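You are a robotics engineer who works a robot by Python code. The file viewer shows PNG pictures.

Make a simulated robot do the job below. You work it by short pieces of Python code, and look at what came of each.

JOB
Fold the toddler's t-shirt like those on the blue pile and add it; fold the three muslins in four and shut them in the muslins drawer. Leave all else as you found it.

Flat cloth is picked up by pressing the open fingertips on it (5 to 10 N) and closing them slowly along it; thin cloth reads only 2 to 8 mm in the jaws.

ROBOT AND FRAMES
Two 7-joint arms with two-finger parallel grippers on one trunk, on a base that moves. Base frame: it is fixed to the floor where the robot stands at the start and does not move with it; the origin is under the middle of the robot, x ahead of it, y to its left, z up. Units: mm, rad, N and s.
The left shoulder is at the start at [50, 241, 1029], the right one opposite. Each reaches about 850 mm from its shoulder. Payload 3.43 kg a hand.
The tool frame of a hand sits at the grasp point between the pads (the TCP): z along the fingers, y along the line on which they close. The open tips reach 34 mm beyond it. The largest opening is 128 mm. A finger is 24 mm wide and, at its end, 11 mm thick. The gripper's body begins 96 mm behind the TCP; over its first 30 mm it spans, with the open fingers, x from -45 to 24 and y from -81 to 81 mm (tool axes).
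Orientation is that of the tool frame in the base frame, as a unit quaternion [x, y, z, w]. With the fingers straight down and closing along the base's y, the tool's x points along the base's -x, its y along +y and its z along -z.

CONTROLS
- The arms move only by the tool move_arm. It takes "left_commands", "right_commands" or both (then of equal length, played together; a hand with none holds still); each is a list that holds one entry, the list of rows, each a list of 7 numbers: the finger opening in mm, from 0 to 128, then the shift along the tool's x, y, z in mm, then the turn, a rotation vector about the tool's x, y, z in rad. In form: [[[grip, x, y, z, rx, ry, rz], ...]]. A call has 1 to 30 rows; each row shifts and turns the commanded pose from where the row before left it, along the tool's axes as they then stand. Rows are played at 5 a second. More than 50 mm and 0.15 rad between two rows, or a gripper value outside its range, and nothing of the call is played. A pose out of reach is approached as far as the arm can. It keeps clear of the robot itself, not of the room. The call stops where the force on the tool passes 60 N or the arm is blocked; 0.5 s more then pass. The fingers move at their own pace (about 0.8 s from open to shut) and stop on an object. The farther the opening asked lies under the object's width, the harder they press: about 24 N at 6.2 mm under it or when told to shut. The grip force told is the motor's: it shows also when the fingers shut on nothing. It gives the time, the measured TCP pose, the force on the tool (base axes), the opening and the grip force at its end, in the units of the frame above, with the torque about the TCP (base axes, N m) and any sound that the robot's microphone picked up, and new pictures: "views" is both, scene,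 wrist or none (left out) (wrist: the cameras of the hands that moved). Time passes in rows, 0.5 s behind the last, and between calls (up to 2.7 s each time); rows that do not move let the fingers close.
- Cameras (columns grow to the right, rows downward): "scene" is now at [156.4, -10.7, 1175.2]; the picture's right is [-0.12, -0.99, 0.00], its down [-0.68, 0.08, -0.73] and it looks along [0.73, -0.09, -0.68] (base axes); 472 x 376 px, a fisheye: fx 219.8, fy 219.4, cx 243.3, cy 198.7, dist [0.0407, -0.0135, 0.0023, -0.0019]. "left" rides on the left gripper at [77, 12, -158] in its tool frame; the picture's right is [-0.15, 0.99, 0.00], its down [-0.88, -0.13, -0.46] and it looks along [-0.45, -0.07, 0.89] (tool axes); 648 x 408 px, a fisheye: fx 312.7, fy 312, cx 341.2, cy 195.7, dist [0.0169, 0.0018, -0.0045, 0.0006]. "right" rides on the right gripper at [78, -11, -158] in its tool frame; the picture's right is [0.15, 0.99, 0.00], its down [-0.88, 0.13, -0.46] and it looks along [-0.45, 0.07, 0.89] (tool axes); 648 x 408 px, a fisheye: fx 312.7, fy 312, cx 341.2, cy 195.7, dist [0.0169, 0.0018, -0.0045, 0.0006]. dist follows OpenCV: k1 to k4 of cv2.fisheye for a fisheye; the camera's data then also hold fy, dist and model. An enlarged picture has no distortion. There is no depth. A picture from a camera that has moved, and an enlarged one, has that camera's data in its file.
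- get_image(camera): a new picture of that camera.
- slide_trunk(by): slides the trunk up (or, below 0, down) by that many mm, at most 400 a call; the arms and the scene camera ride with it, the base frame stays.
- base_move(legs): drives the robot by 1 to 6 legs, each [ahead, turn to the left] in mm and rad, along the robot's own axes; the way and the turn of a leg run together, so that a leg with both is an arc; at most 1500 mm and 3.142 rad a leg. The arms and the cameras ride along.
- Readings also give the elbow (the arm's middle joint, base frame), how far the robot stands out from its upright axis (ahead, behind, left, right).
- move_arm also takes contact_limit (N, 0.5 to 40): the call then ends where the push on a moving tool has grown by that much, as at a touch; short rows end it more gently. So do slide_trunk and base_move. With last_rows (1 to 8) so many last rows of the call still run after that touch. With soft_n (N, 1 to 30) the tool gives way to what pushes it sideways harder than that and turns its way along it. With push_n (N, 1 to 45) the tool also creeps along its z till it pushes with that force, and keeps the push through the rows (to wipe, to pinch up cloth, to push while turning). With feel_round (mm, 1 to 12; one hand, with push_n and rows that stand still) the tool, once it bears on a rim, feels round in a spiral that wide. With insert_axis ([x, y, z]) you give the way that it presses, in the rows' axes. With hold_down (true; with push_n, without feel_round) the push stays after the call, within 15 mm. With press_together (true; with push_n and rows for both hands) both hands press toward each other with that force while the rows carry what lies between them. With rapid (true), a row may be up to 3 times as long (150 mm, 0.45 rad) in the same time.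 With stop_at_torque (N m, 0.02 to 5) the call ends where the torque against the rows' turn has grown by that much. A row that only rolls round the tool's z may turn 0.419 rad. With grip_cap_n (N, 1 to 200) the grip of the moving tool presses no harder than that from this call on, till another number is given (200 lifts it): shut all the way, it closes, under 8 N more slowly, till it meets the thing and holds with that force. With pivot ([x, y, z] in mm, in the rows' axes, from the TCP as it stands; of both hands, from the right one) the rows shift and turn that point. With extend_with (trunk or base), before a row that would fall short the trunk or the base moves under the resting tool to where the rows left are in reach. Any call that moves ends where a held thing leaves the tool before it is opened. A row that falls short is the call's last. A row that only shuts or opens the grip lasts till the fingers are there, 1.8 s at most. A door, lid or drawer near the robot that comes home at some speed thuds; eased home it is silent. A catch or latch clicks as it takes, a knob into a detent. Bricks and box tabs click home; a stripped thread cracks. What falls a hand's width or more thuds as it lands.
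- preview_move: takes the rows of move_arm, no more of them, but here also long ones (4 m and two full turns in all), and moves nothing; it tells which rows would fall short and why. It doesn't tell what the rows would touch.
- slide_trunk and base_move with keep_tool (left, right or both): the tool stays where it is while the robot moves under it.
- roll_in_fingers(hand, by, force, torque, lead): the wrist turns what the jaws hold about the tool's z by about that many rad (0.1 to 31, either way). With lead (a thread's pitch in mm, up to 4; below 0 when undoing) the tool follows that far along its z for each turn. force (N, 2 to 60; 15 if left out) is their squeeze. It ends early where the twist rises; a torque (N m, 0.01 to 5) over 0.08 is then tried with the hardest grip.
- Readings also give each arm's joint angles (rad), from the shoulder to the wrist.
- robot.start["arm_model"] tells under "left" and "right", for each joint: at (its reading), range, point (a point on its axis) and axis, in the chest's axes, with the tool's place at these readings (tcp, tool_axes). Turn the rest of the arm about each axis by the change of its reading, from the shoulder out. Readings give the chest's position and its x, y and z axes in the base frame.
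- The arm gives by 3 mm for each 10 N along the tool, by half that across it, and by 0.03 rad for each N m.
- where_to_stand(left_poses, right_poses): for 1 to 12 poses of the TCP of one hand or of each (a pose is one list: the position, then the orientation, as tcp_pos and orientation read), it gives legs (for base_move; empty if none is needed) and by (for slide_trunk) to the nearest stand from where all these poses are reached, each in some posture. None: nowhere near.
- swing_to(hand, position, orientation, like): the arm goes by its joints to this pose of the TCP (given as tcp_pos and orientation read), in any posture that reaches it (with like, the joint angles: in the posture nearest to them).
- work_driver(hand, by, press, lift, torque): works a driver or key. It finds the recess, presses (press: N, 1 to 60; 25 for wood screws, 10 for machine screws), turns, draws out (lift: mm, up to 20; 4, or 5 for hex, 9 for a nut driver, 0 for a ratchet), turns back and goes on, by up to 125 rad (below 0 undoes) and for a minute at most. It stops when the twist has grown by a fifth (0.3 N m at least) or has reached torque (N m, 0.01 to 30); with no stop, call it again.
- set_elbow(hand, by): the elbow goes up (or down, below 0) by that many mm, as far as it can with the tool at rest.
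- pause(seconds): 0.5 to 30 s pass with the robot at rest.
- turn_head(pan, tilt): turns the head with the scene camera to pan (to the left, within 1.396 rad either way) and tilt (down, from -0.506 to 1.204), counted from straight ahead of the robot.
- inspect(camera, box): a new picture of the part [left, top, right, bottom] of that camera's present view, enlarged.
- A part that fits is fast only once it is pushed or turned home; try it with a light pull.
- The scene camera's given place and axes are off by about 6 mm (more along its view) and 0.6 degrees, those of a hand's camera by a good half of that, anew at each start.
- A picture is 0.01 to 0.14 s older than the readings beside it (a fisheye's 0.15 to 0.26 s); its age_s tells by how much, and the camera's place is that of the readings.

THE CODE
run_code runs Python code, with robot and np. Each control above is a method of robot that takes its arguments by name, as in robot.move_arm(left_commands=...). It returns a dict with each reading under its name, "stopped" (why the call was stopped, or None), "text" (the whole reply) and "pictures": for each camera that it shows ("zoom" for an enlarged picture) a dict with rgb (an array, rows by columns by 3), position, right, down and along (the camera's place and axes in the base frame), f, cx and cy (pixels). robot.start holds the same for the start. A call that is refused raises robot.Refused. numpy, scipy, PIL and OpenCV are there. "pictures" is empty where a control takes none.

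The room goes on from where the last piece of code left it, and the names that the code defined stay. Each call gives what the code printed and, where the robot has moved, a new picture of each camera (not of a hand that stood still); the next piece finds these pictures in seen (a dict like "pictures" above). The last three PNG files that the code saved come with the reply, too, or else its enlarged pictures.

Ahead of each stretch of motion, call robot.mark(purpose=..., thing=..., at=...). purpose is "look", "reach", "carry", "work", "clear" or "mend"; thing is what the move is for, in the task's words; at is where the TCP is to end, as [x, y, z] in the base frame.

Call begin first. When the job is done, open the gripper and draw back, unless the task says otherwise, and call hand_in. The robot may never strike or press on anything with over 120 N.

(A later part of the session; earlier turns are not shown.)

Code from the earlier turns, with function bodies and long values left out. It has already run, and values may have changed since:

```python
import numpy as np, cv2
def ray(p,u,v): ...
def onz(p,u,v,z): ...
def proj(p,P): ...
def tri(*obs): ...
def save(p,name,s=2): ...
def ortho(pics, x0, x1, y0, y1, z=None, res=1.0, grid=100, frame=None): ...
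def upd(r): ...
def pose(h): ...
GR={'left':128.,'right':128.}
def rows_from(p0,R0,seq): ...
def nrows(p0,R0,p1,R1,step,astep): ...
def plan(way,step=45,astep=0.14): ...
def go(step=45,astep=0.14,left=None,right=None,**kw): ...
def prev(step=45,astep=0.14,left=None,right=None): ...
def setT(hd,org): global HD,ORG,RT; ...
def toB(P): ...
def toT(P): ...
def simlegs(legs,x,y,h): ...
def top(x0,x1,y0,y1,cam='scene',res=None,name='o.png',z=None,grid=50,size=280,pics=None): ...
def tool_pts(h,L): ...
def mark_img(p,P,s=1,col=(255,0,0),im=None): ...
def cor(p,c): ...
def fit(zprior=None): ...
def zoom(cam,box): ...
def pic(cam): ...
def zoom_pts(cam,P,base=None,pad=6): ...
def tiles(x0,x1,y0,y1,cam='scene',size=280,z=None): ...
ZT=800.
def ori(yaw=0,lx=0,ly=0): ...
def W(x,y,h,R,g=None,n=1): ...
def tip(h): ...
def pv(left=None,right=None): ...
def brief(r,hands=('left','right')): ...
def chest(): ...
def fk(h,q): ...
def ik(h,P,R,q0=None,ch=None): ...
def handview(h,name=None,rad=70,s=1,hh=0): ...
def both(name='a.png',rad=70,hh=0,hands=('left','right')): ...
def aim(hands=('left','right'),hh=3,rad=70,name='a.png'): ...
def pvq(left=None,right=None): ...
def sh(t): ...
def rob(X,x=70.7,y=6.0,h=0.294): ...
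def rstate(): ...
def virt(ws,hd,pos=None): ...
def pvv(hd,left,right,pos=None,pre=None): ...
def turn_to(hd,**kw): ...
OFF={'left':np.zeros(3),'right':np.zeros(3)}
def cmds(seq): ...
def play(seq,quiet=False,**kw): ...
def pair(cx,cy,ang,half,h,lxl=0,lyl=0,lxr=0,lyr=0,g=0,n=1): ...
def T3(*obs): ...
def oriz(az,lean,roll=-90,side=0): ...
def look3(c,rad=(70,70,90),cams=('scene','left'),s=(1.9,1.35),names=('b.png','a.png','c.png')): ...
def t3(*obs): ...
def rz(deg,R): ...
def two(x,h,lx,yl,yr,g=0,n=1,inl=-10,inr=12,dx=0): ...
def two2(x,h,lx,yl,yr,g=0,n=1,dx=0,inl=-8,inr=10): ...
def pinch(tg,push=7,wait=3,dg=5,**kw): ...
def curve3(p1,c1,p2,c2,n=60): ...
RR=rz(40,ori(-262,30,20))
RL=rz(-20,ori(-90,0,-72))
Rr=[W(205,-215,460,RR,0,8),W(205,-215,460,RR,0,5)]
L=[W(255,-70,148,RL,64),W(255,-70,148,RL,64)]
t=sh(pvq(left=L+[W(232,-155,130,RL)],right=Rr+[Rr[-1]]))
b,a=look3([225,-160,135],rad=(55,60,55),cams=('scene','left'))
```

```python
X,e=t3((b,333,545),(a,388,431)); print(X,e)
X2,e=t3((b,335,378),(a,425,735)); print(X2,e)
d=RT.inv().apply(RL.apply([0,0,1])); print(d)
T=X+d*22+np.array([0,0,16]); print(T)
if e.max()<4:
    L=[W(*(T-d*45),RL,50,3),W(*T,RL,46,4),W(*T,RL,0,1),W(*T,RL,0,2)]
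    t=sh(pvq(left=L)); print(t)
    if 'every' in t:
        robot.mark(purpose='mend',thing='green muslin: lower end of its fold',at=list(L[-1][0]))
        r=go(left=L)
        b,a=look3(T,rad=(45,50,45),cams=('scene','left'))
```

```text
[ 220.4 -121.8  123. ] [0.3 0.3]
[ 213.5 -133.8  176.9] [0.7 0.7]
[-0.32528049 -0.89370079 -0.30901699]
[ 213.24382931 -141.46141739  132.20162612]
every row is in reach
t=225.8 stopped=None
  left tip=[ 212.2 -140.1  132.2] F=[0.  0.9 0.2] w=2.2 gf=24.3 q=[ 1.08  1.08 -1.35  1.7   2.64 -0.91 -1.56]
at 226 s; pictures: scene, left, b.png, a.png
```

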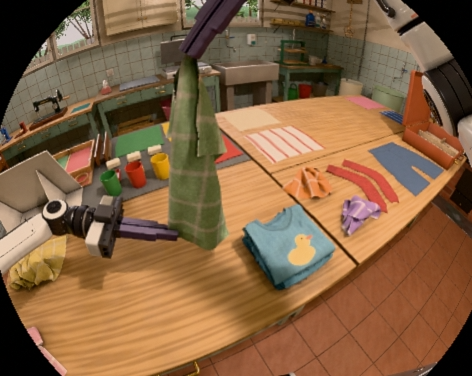

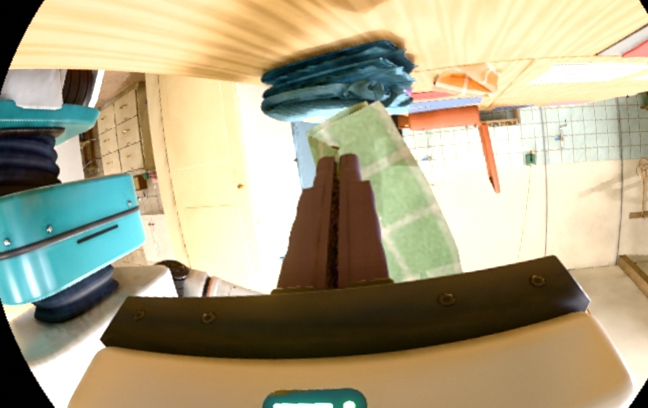

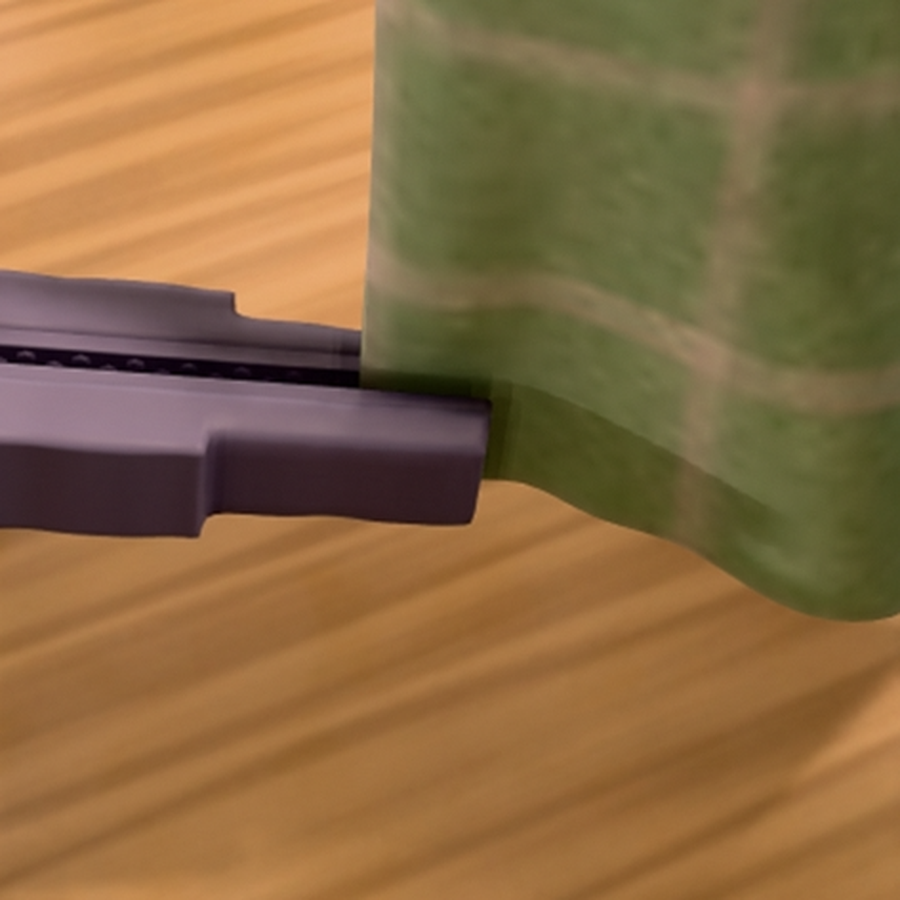

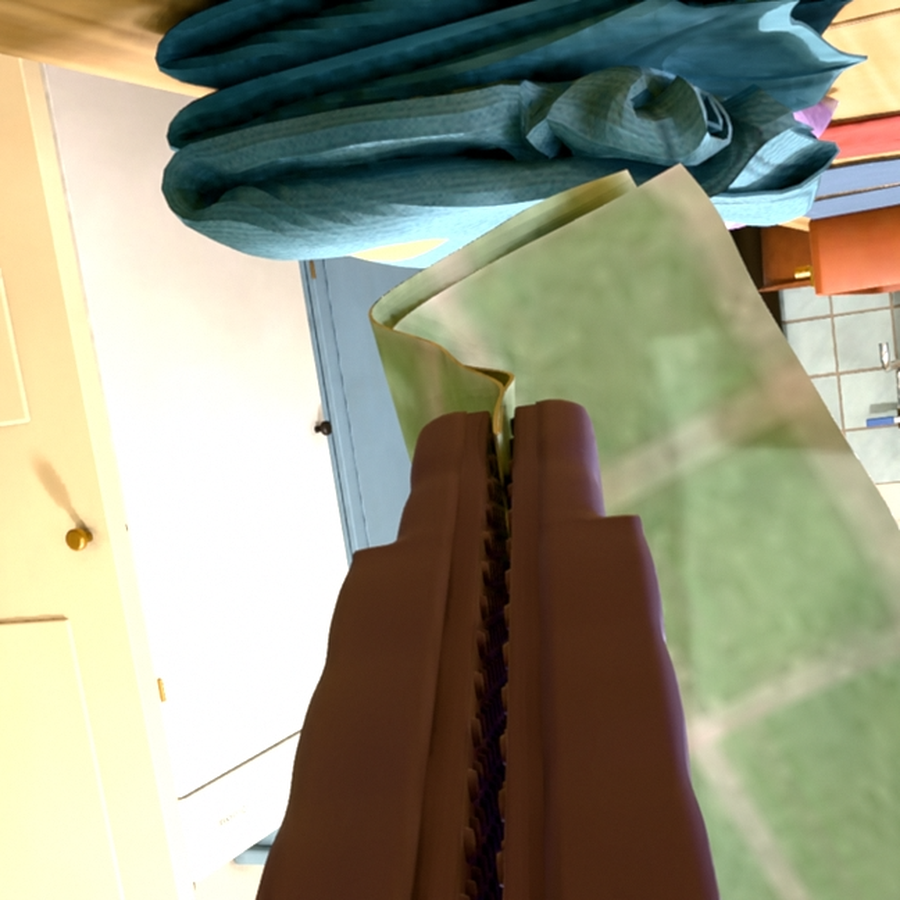

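```python
robot.mark(purpose='mend',thing='green muslin: stretch it by its fold',at=list(W(310,80,215,ori(-90,15,-10))[0]))
r=turn_to(-3); print(tip('left'),tip('right'))
L=[W(245,70,170,ori(-90,5,-50),0),W(310,78,215,ori(-90,15,-12),0)]
Rr=[W(255,-160,370,ori(-265,15,38),0),W(310,-246,215,ori(-270,15,38),0)]
LL=[W(x,78,h,ori(-90,lx,-10),0) for x,h,lx in[(285,150,15),(200,112,15),(122,62,15),(82,13,14)]]
RR_=[W(x,-247,h+2,ori(-270,lx,35),0) for x,h,lx in[(285,150,15),(200,112,15),(122,62,15),(76,13,14)]]
t=sh(pvq(left=L+LL,right=Rr+RR_)); print(t)
if 'every' in t:
    r=go(left=L,right=Rr,step=25,astep=.1)
    b,a,c=look3([310,-85,130],rad=(30,190,110),cams=('scene','left','right'))
```

```text
turn None [-247.3  -63.4   -3.6]
[213.26690731   4.76021247 133.09280084] [230.08809621 -66.68968496 458.93587432]
left hand would fall short: row 6 (row 6: joint 4 at its end (1 is at the shoulder); short by 29.0 mm and 0.0 rad; the last pose is in reach with the trunk moved by 50.0 mm
at 227 s; pictures: scene, right, left
```

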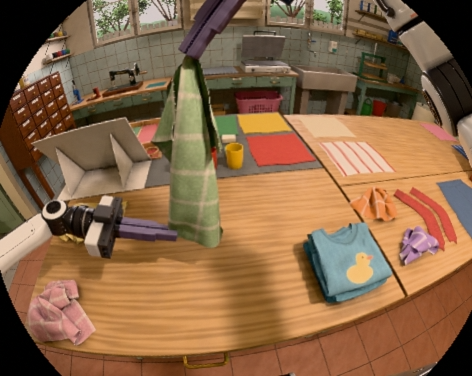

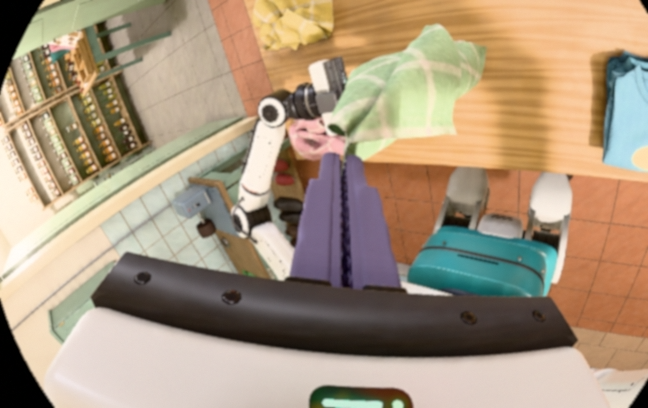

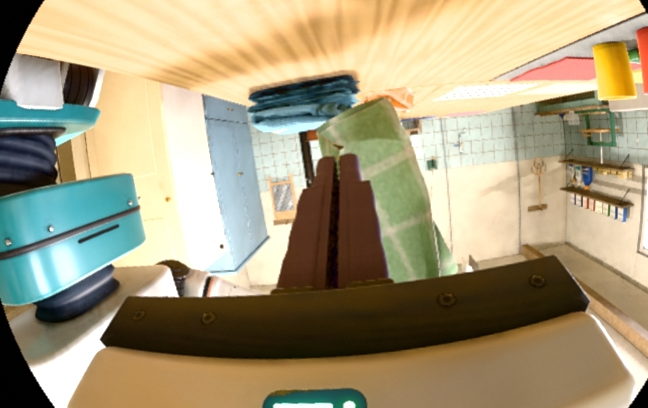

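```python
r=go(left=L,right=Rr,step=25,astep=.1)
b,a,c=look3([310,-85,130],rad=(30,190,110),cams=('scene','left','right'))
```

```text
t=234.3 stopped=None
  left tip=[307.6  78.3 213.1] F=[-1.  -0.1 -0.4] w=2.2 gf=23.9 q=[ 1.84  0.77 -1.55  1.66  1.69 -1.44 -0.61]
  right tip=[ 310.7 -243.3  215.3] F=[ 0.1  0.  -0.6] w=2.3 gf=19.4 q=[ 1.38  0.83 -1.04  1.5  -1.32  1.36  2.15]
at 235 s; pictures: scene, right, left, b.png, a.png, c.png
```

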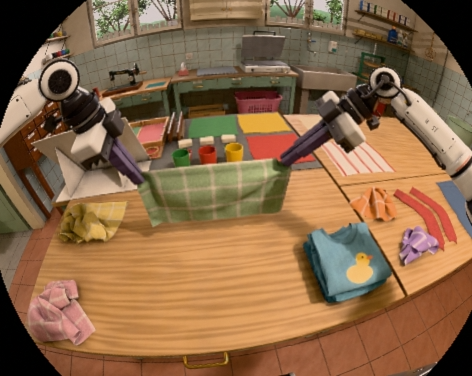

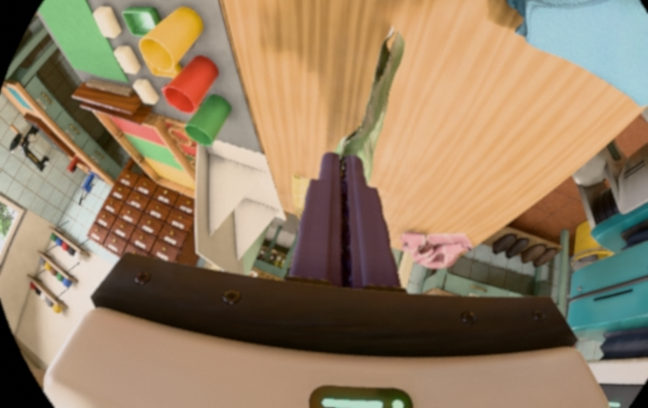

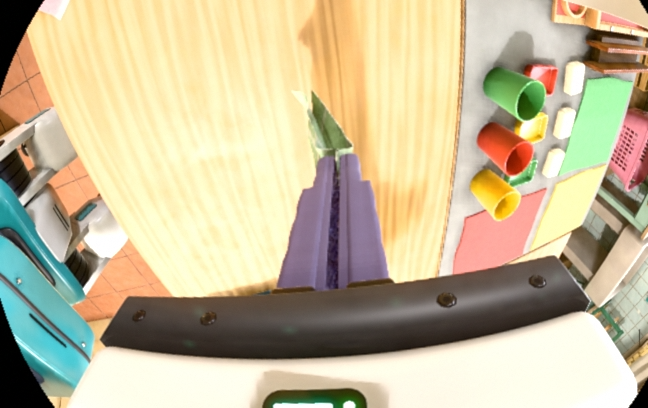

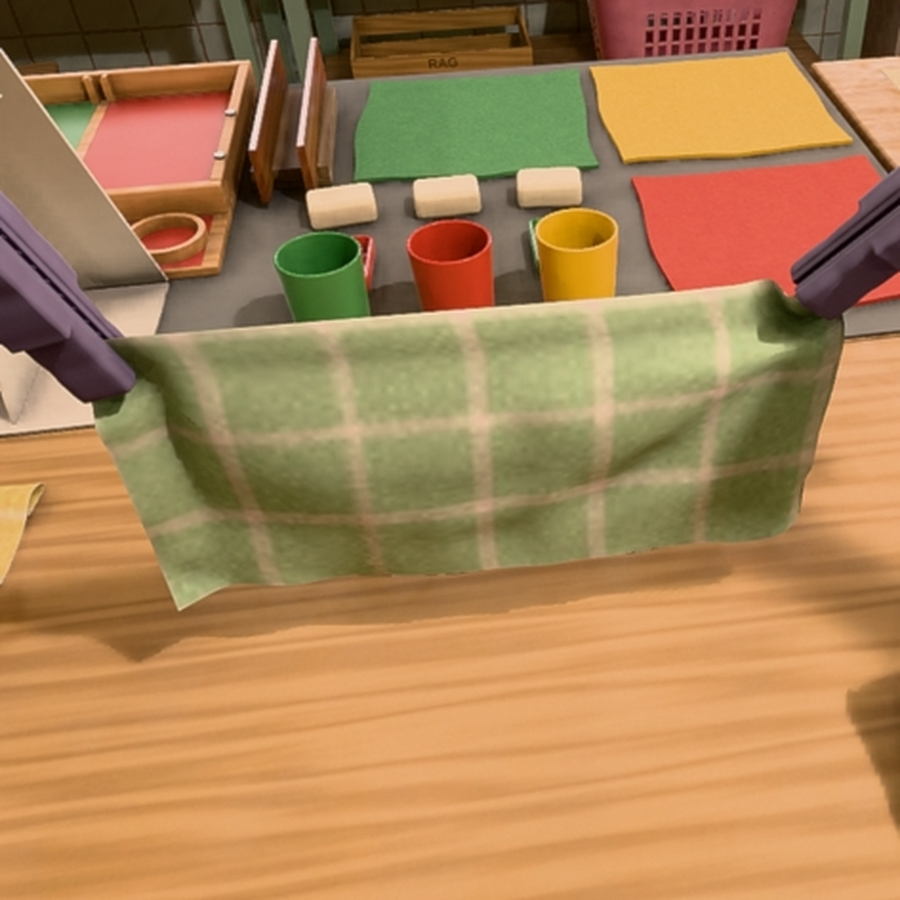

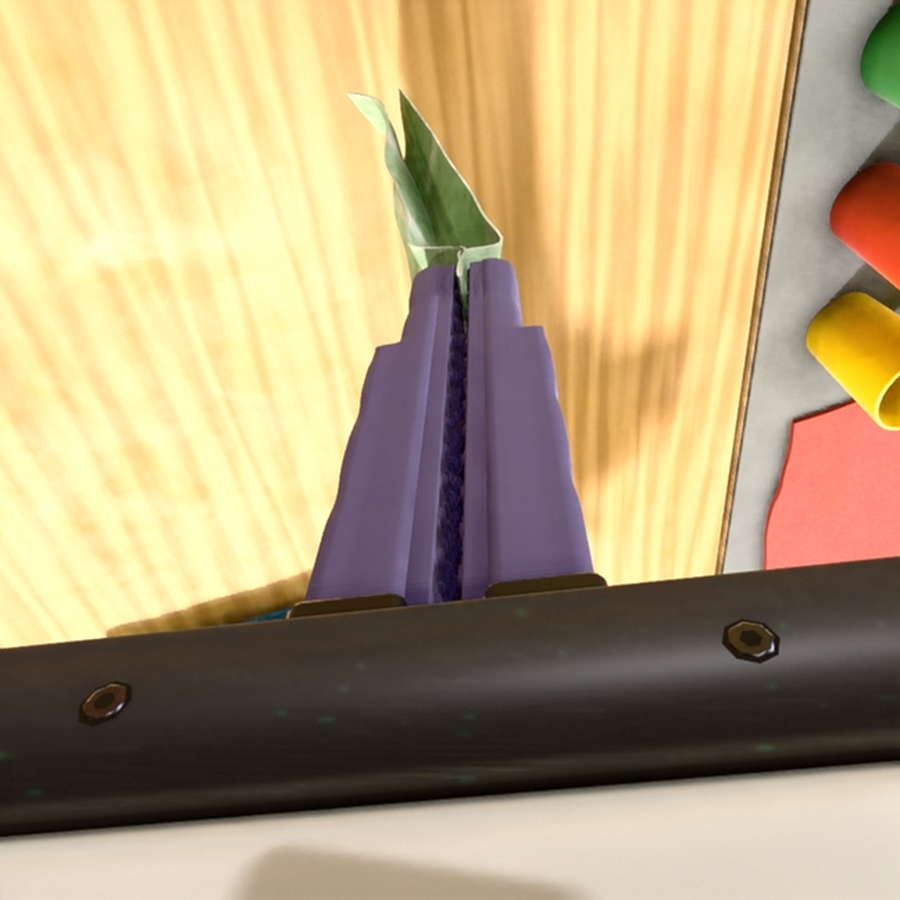

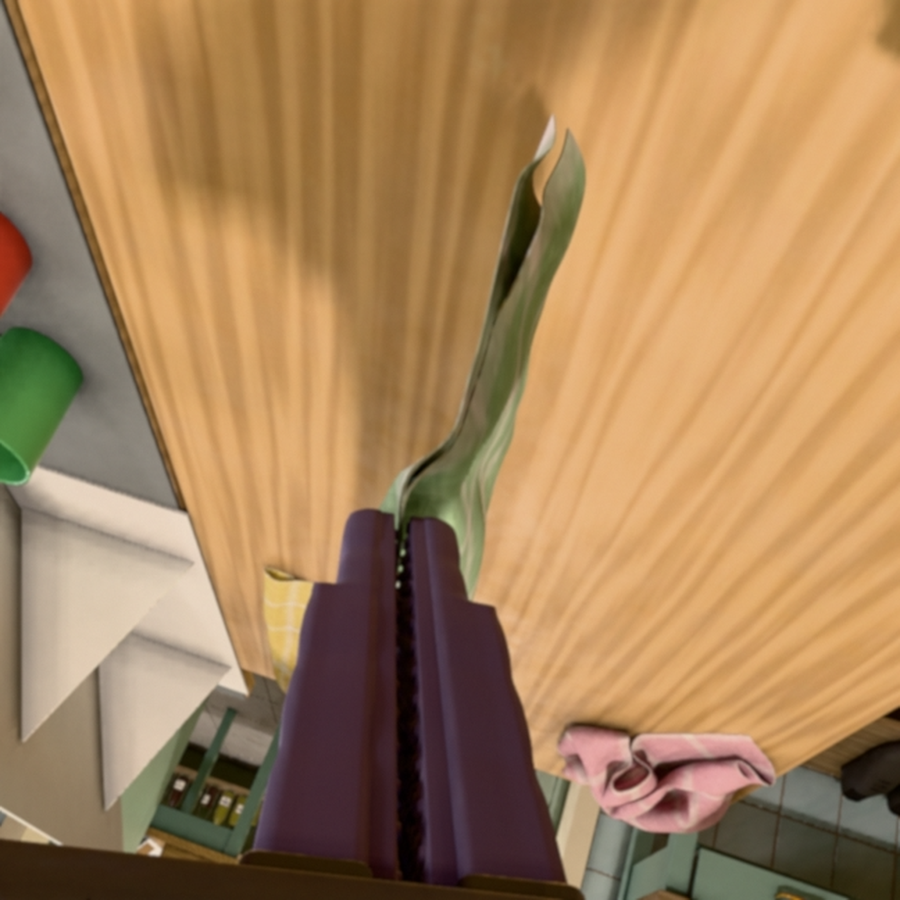

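```python
pth=[(308,170,15),(268,146,15),(195,108,13),(130,58,10),(100,13,8)]
L=[W(x,77,h,ori(-90,lx,-10),0) for x,h,lx in pth]
Rr=[W(x-6*(h<60),-248,h+3,ori(-270,lx+4,33),0) for x,h,lx in pth]
L2=[W(94,77,17,ori(-90,7,-10),20,3),W(72,77,36,ori(-90,0,-10),26,3)]
R2=[W(88,-248,20,ori(-270,12,33),20,3),W(68,-248,40,ori(-270,6,28),26,3)]
t=sh(pvq(left=L+L2,right=Rr+R2)); print(t)
if 'every' in t:
    robot.mark(purpose='mend',thing='green muslin: lay it down folded in half',at=list(L[-1][0]))
    r=go(left=L,right=Rr,step=22,astep=.1)
    _=top(20,320,-300,160,z=803,res=0.5,grid=50)
    _=top(20,320,-300,0,cam='right',z=803,res=0.5,grid=50,name='c.png')
```

```text
every row is in reach
t=239.4 stopped=None
  left tip=[101.8  75.   14.9] F=[-0.4 -1.8  0.8] w=2.3 gf=23.8 q=[ 1.56  1.   -1.85  2.39  1.22 -1.18 -0.06]
  right tip=[  93.7 -249.5   17.4] F=[0.9 3.  4.8] w=2.3 gf=19.4 q=[ 0.87  1.38 -1.26  2.3  -1.64  0.81  2.31]
at 239 s; pictures: scene, right, left, o.png, c.png
```

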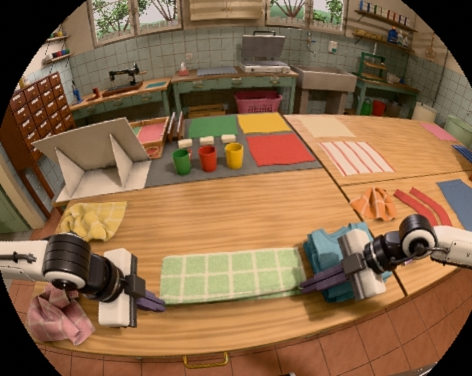

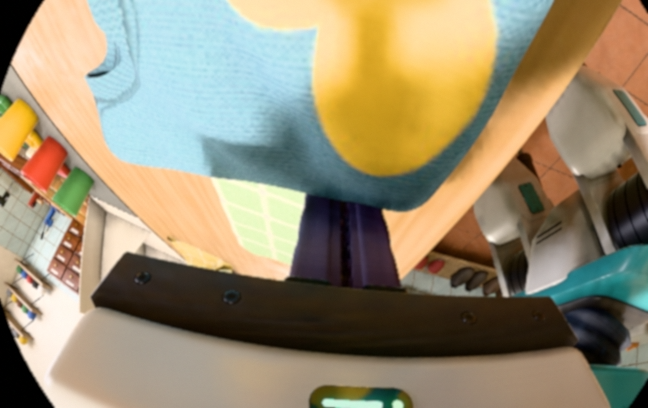

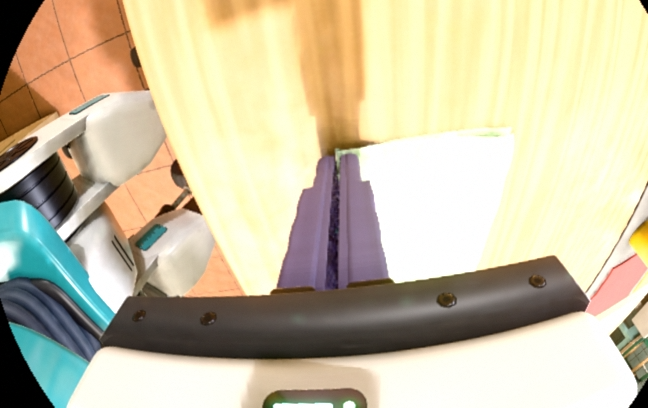

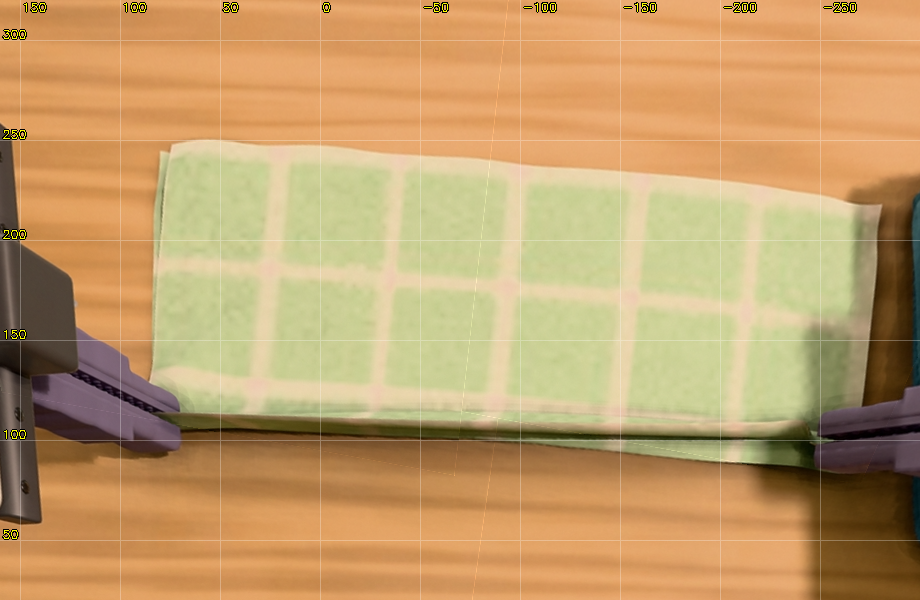

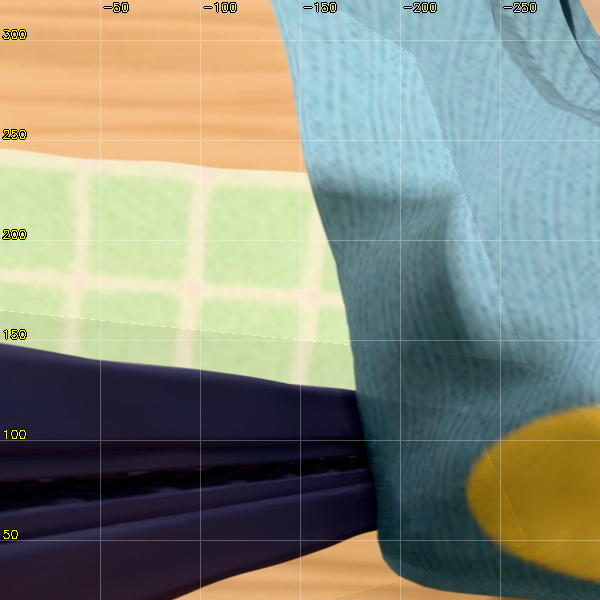

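```python
L2=[W(100,77,15,ori(-90,7,-10),0,3),W(91,77,15,ori(-90,5,-10),20,3),W(62,77,20,ori(-90,-3,-10),26,3),W(60,85,70,ori(-100,-5,-5),30)]
R2=[W(90,-244,18,ori(-270,12,12),0,3),W(82,-244,17,ori(-270,12,10),20,3),W(52,-244,22,ori(-270,4,10),26,3),W(55,-225,90,ori(-250,2,5),30)]
t=sh(pvq(left=L2,right=R2)); print(t)
if 'every' in t:
    robot.mark(purpose='clear',thing='green muslin: fold',at=list(L2[-1][0]))
    r=go(left=L2,right=R2,step=25,astep=.12)
    _=top(20,320,-320,140,z=803,res=0.5,grid=50)
    z=zoom_pts('scene',[toB([x,y,ZT+h]) for x in(0,240) for y in(-490,-250) for h in(0,70)]); save(z,'b.png',1.8)
```

```text
every row is in reach
t=242.7 stopped=None
  left tip=[59.3 85.4 70.6] F=[ 0.6 -0.3  0.3] w=29.5 gf=0.0 q=[ 1.69  0.94 -1.73  2.34  1.67 -1.41 -0.3 ]
  right tip=[  55.1 -226.6   90.6] F=[ 0.6 -0.1  0.4] w=29.6 gf=0.0 q=[ 1.28  0.84 -1.21  2.38 -1.62  1.72  2.66]
at 243 s; pictures: scene, right, left, o.png, b.png
```

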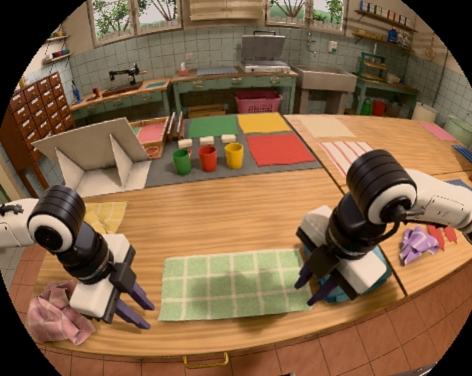

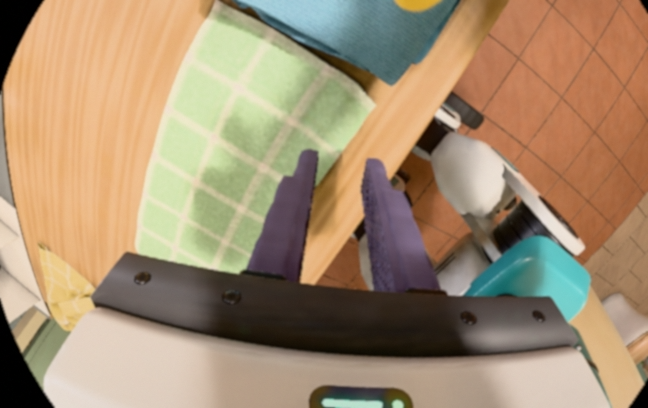

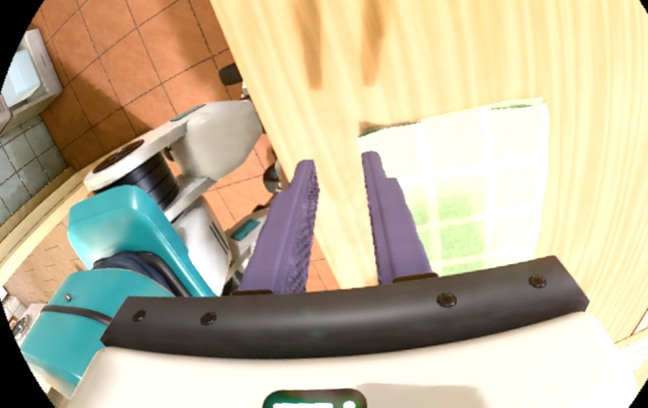

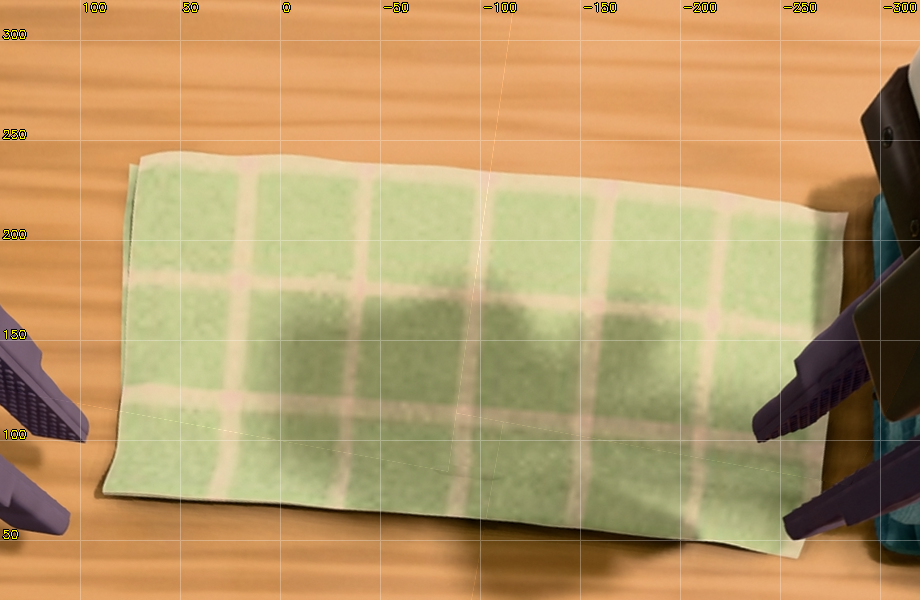

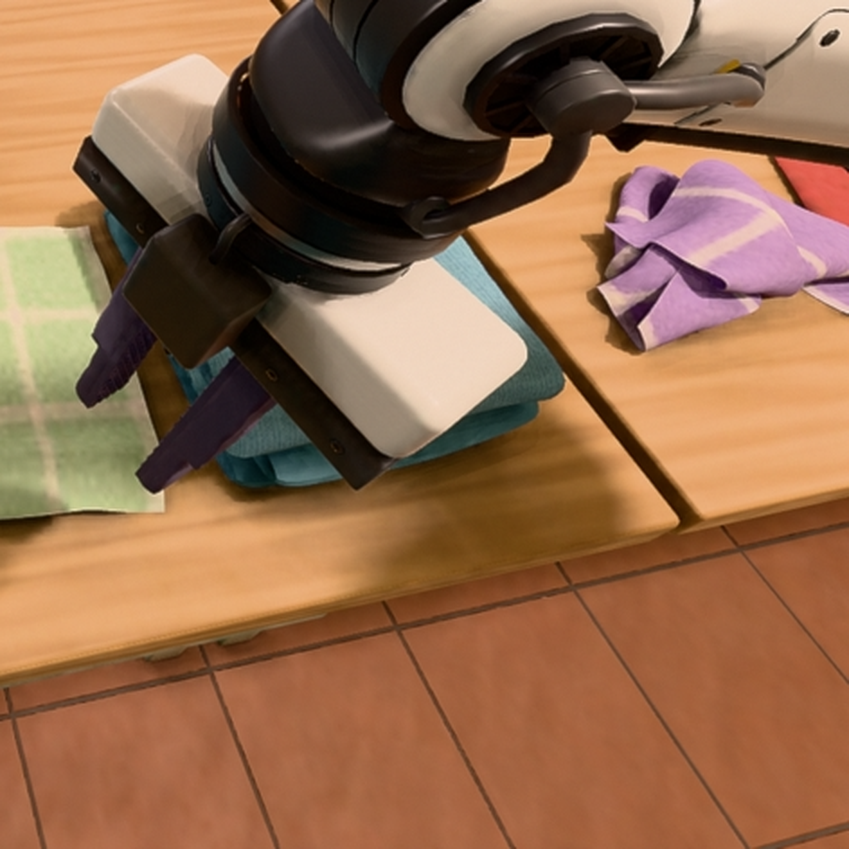

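```python
L=[W(200,80,70,ori(-160,0),46),W(221,58,18,ori(-184,0,-3),46)]; Rr=[W(80,-70,75,ori(-205,12),46),W(93,65,20,ori(-184,10,-2),46)]
t=sh(pvq(left=L+[W(221,58,0,ori(-184,0,-3)),W(222,72,25,ori(-184,0,0))],right=Rr+[W(93,65,0,ori(-184,10,-2)),W(94,79,25,ori(-184,11,0))])); print(t)
if 'every' in t:
    robot.mark(purpose='reach',thing='green muslin: left end',at=list(L[-1][0]))
    r=go(left=L,right=Rr)
    aim(hh=2,rad=60)
    z=zoom_pts('scene',[toB([x,y,ZT+h]) for x in(0,240) for y in(-490,-250) for h in(0,70)]); save(z,'b.png',1.8)
```

```text
every row is in reach
t=245.7 stopped=None
  left tip=[222.2  58.4  19.1] F=[-0.1  0.5  0. ] w=46.1 gf=0.1 q=[ 1.55  0.66 -1.73  1.75  1.55 -1.35 -2.07]
  right tip=[92.8 64.8 18.1] F=[-0.3  0.6 -1.1] w=45.7 gf=0.0 q=[ 1.4  -0.26 -1.65  1.57 -1.9   1.61  1.84]
at 246 s; pictures: scene, right, left, a.png, b.png
```

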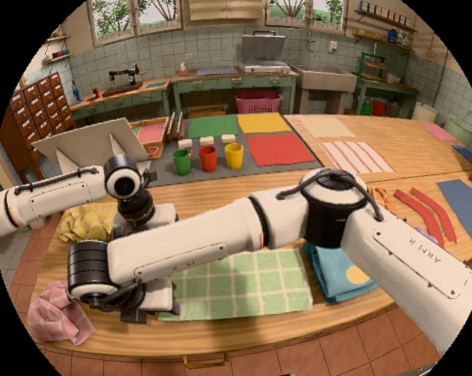

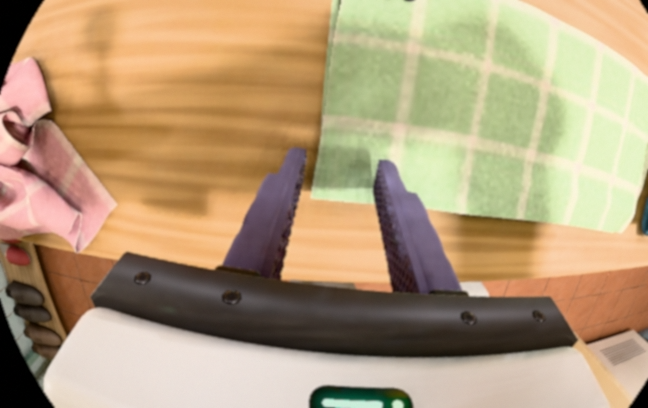

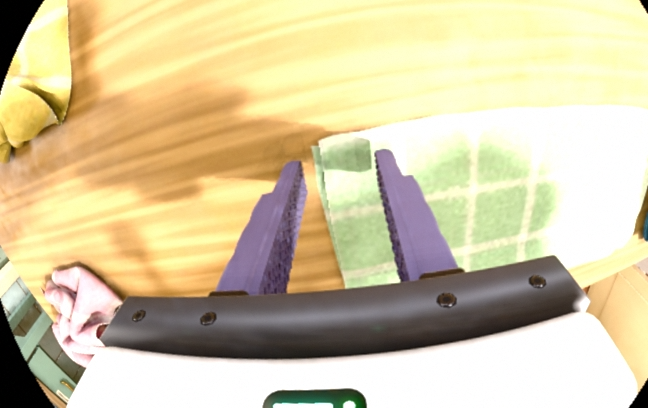

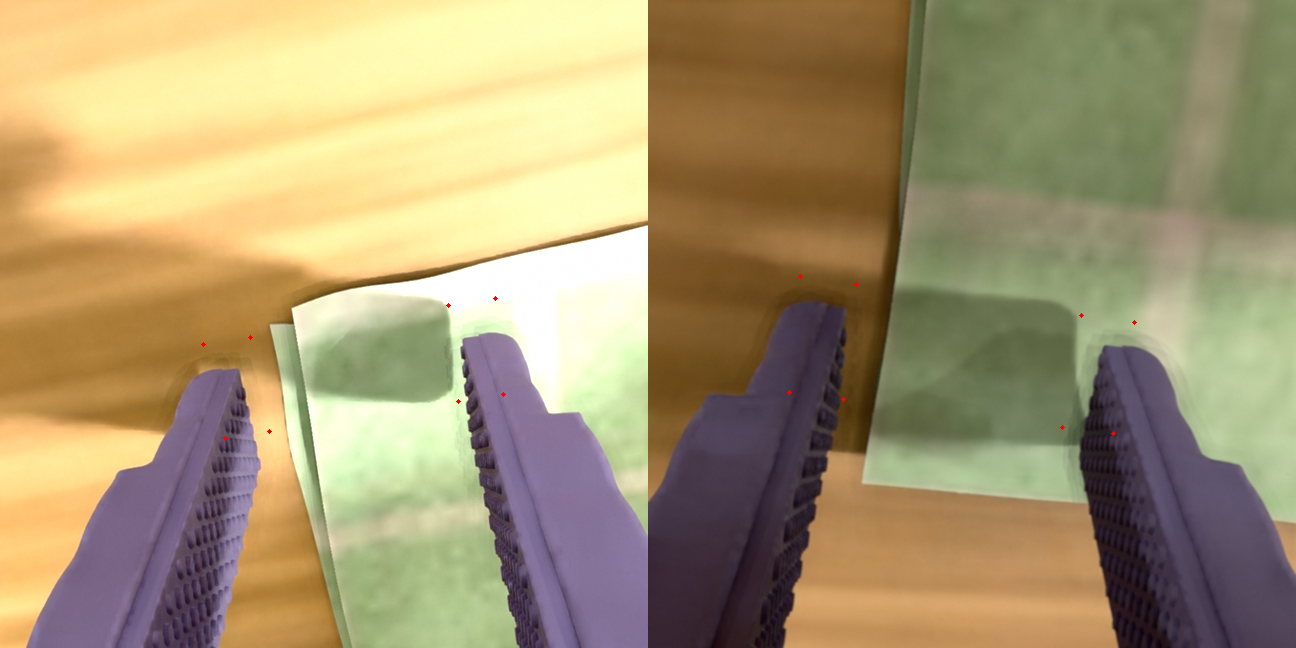

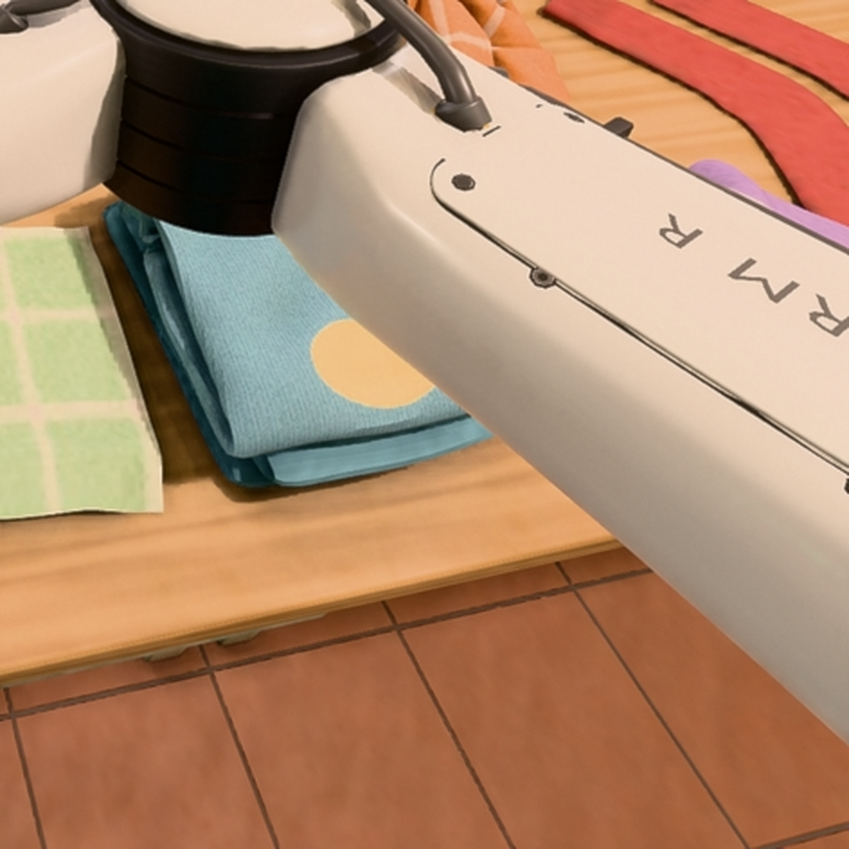

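```python
print(rstate())
print(tip('left'), tip('right'))
top(-20,560,-520,540,name='a.png')
```

```text
(np.float64(-247.22283965978087), np.float64(-63.364371666573376), np.float64(-3.6096341093241864))
[222.20523076  58.43640996  19.05018244] [92.79069612 64.84658006 18.0757207 ]
at 246 s; pictures: a.png
```

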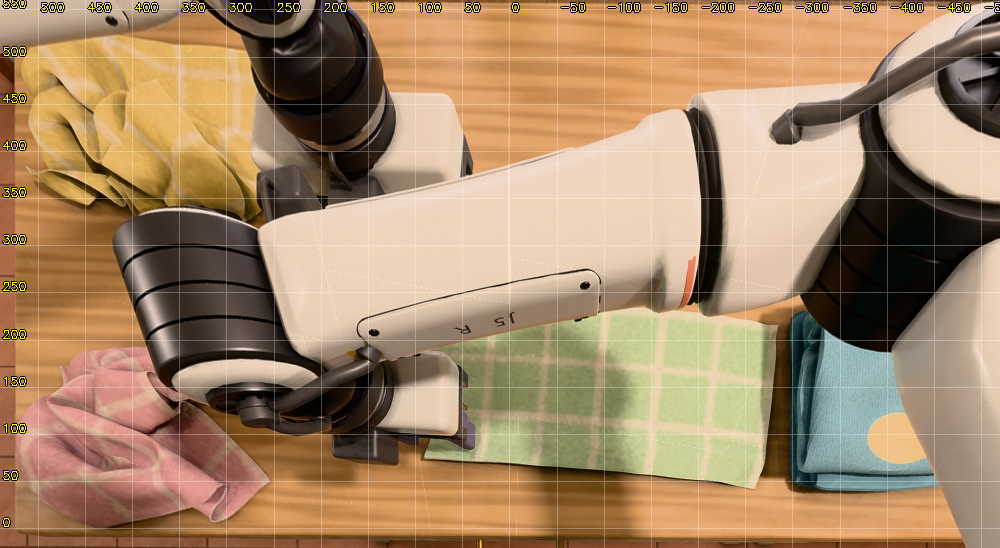

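```python
aim(hh=3,rad=70)
print(GR, OFF)
```

```text
{'left': 46.0, 'right': 46.0} {'left': array([0., 0., 0.]), 'right': array([0., 0., 0.])}
at 246 s; pictures: a.png
```

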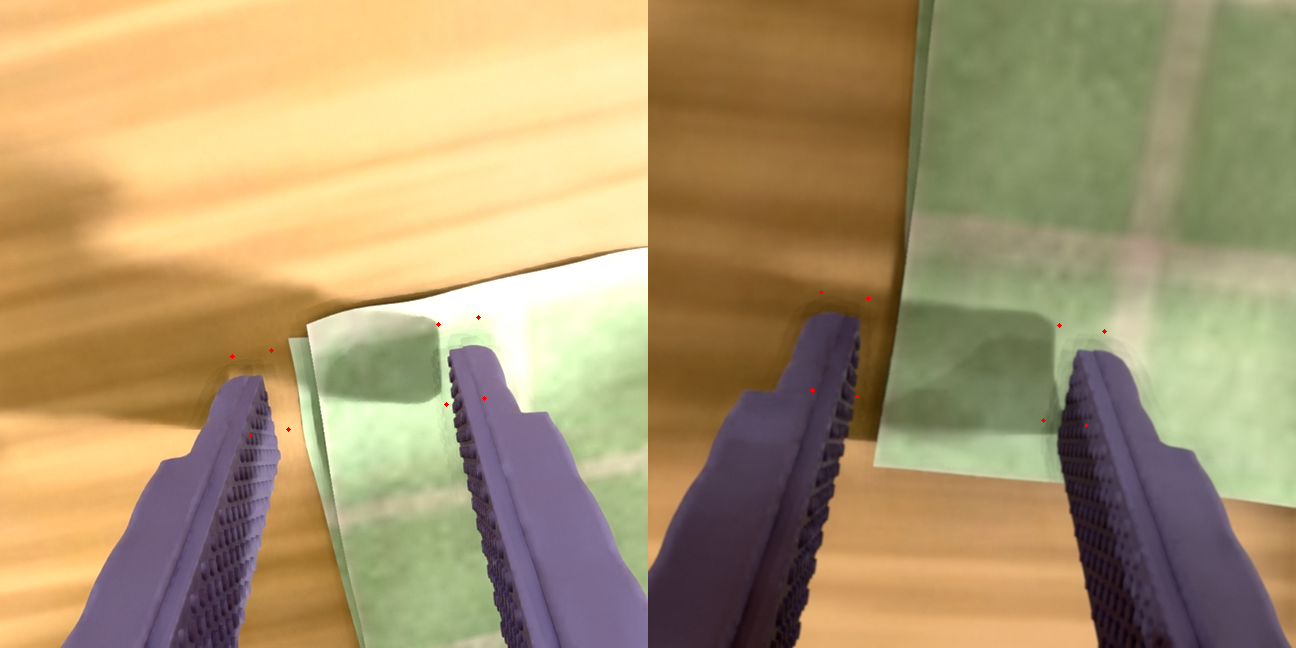

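```python
robot.mark(purpose='reach',thing='green muslin',at=list(map(float,W(219,58,6,ori(-184,0,-3))[0])))
r=pinch({'left':(219,58,6,ori(-184,0,-3)),'right':(91,63,8,ori(-184,10,-2))},push=8)
both(rad=80)
```

```text
t=252.1 stopped=stopped in row 13 (right hand): the held thing left the tool; the commanded pose is now the measured one
  left tip=[219.6  56.3   0.5] F=[-0.8  1.2  1.5] w=5.6 gf=8.0 q=[ 1.52  0.66 -1.74  1.75  1.51 -1.33 -2.05]
  right tip=[92.7 63.   4.4] F=[-0.2 -0.6  0.8] w=5.7 gf=1.0 q=[ 1.38 -0.25 -1.67  1.56 -1.92  1.58  1.84]
t=254.4 stopped=None
  left tip=[219.4  56.3   0.5] F=[-0.2  0.7  5.7] w=4.4 gf=23.9 q=[ 1.52  0.66 -1.74  1.76  1.5  -1.33 -2.04]
  right tip=[94.2 61.9  4.3] F=[-0.6 -1.5  7.5] w=3.8 gf=24.5 q=[ 1.38 -0.26 -1.67  1.55 -1.92  1.58  1.83]
at 254 s; pictures: scene, right, left, a.png
```

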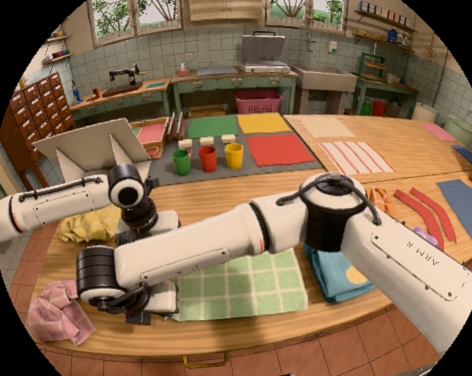

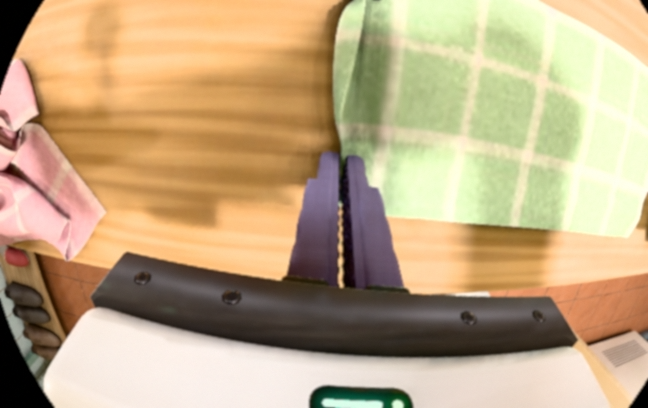

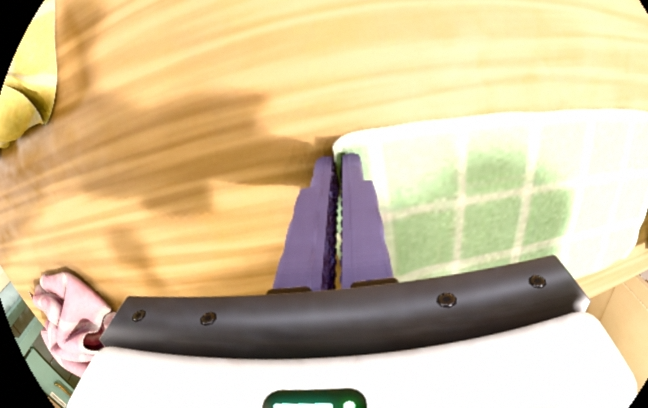

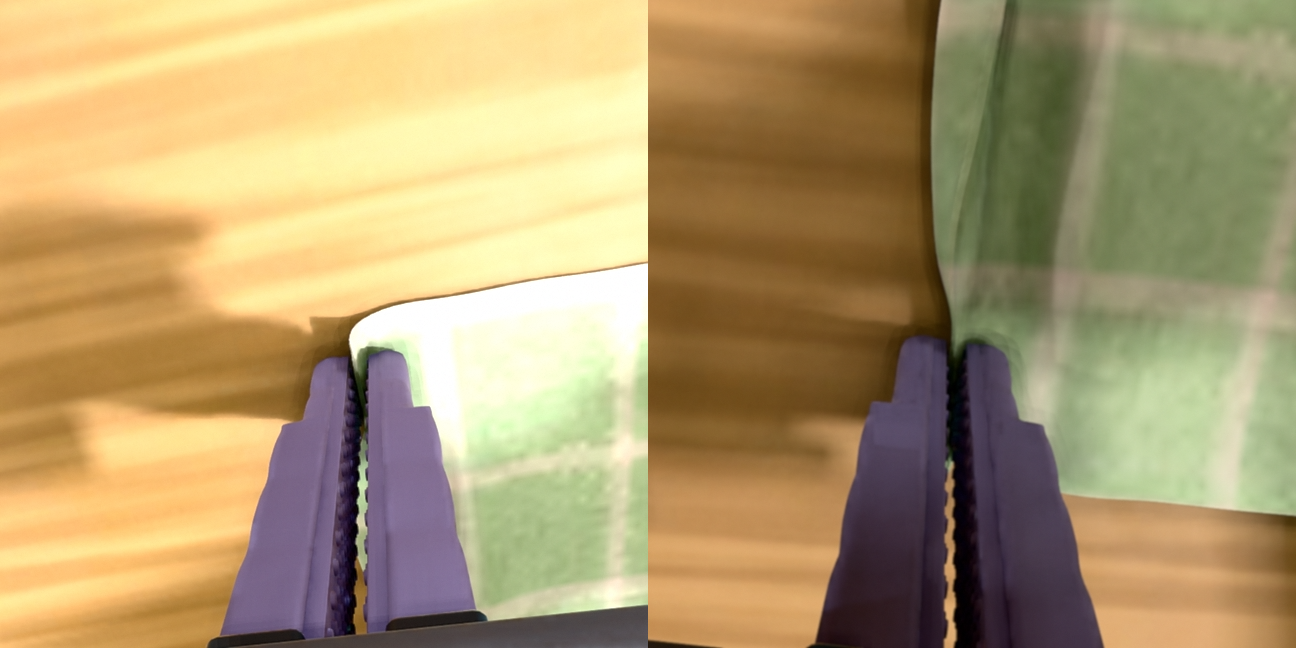

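```python
robot.mark(purpose='work',thing='green muslin',at=list(map(float,W(219,56,50,ori(-184,0,0))[0])))
r=go(left=[W(219,60,20,ori(-184,0,0),0),W(219,56,50,ori(-184,0,0),0)],right=[W(92,66,22,ori(-184,10,0),0),W(92,62,52,ori(-184,10,0),0)],step=30)
both(rad=110,hh=30)
top(-20,400,-330,200,name='b.png')
```

```text
t=255.5 stopped=None
  left tip=[218.5  58.6  51.7] F=[-0.4 -0.  -0.1] w=3.5 gf=24.1 q=[ 1.6   0.63 -1.69  1.76  1.58 -1.47 -2.03]
  right tip=[91.5 60.5 52.2] F=[-0.2  0.9 -0.4] w=3.8 gf=23.9 q=[ 1.45 -0.22 -1.58  1.62 -1.86  1.63  1.85]
at 255 s; pictures: scene, right, left, a.png, b.png
```

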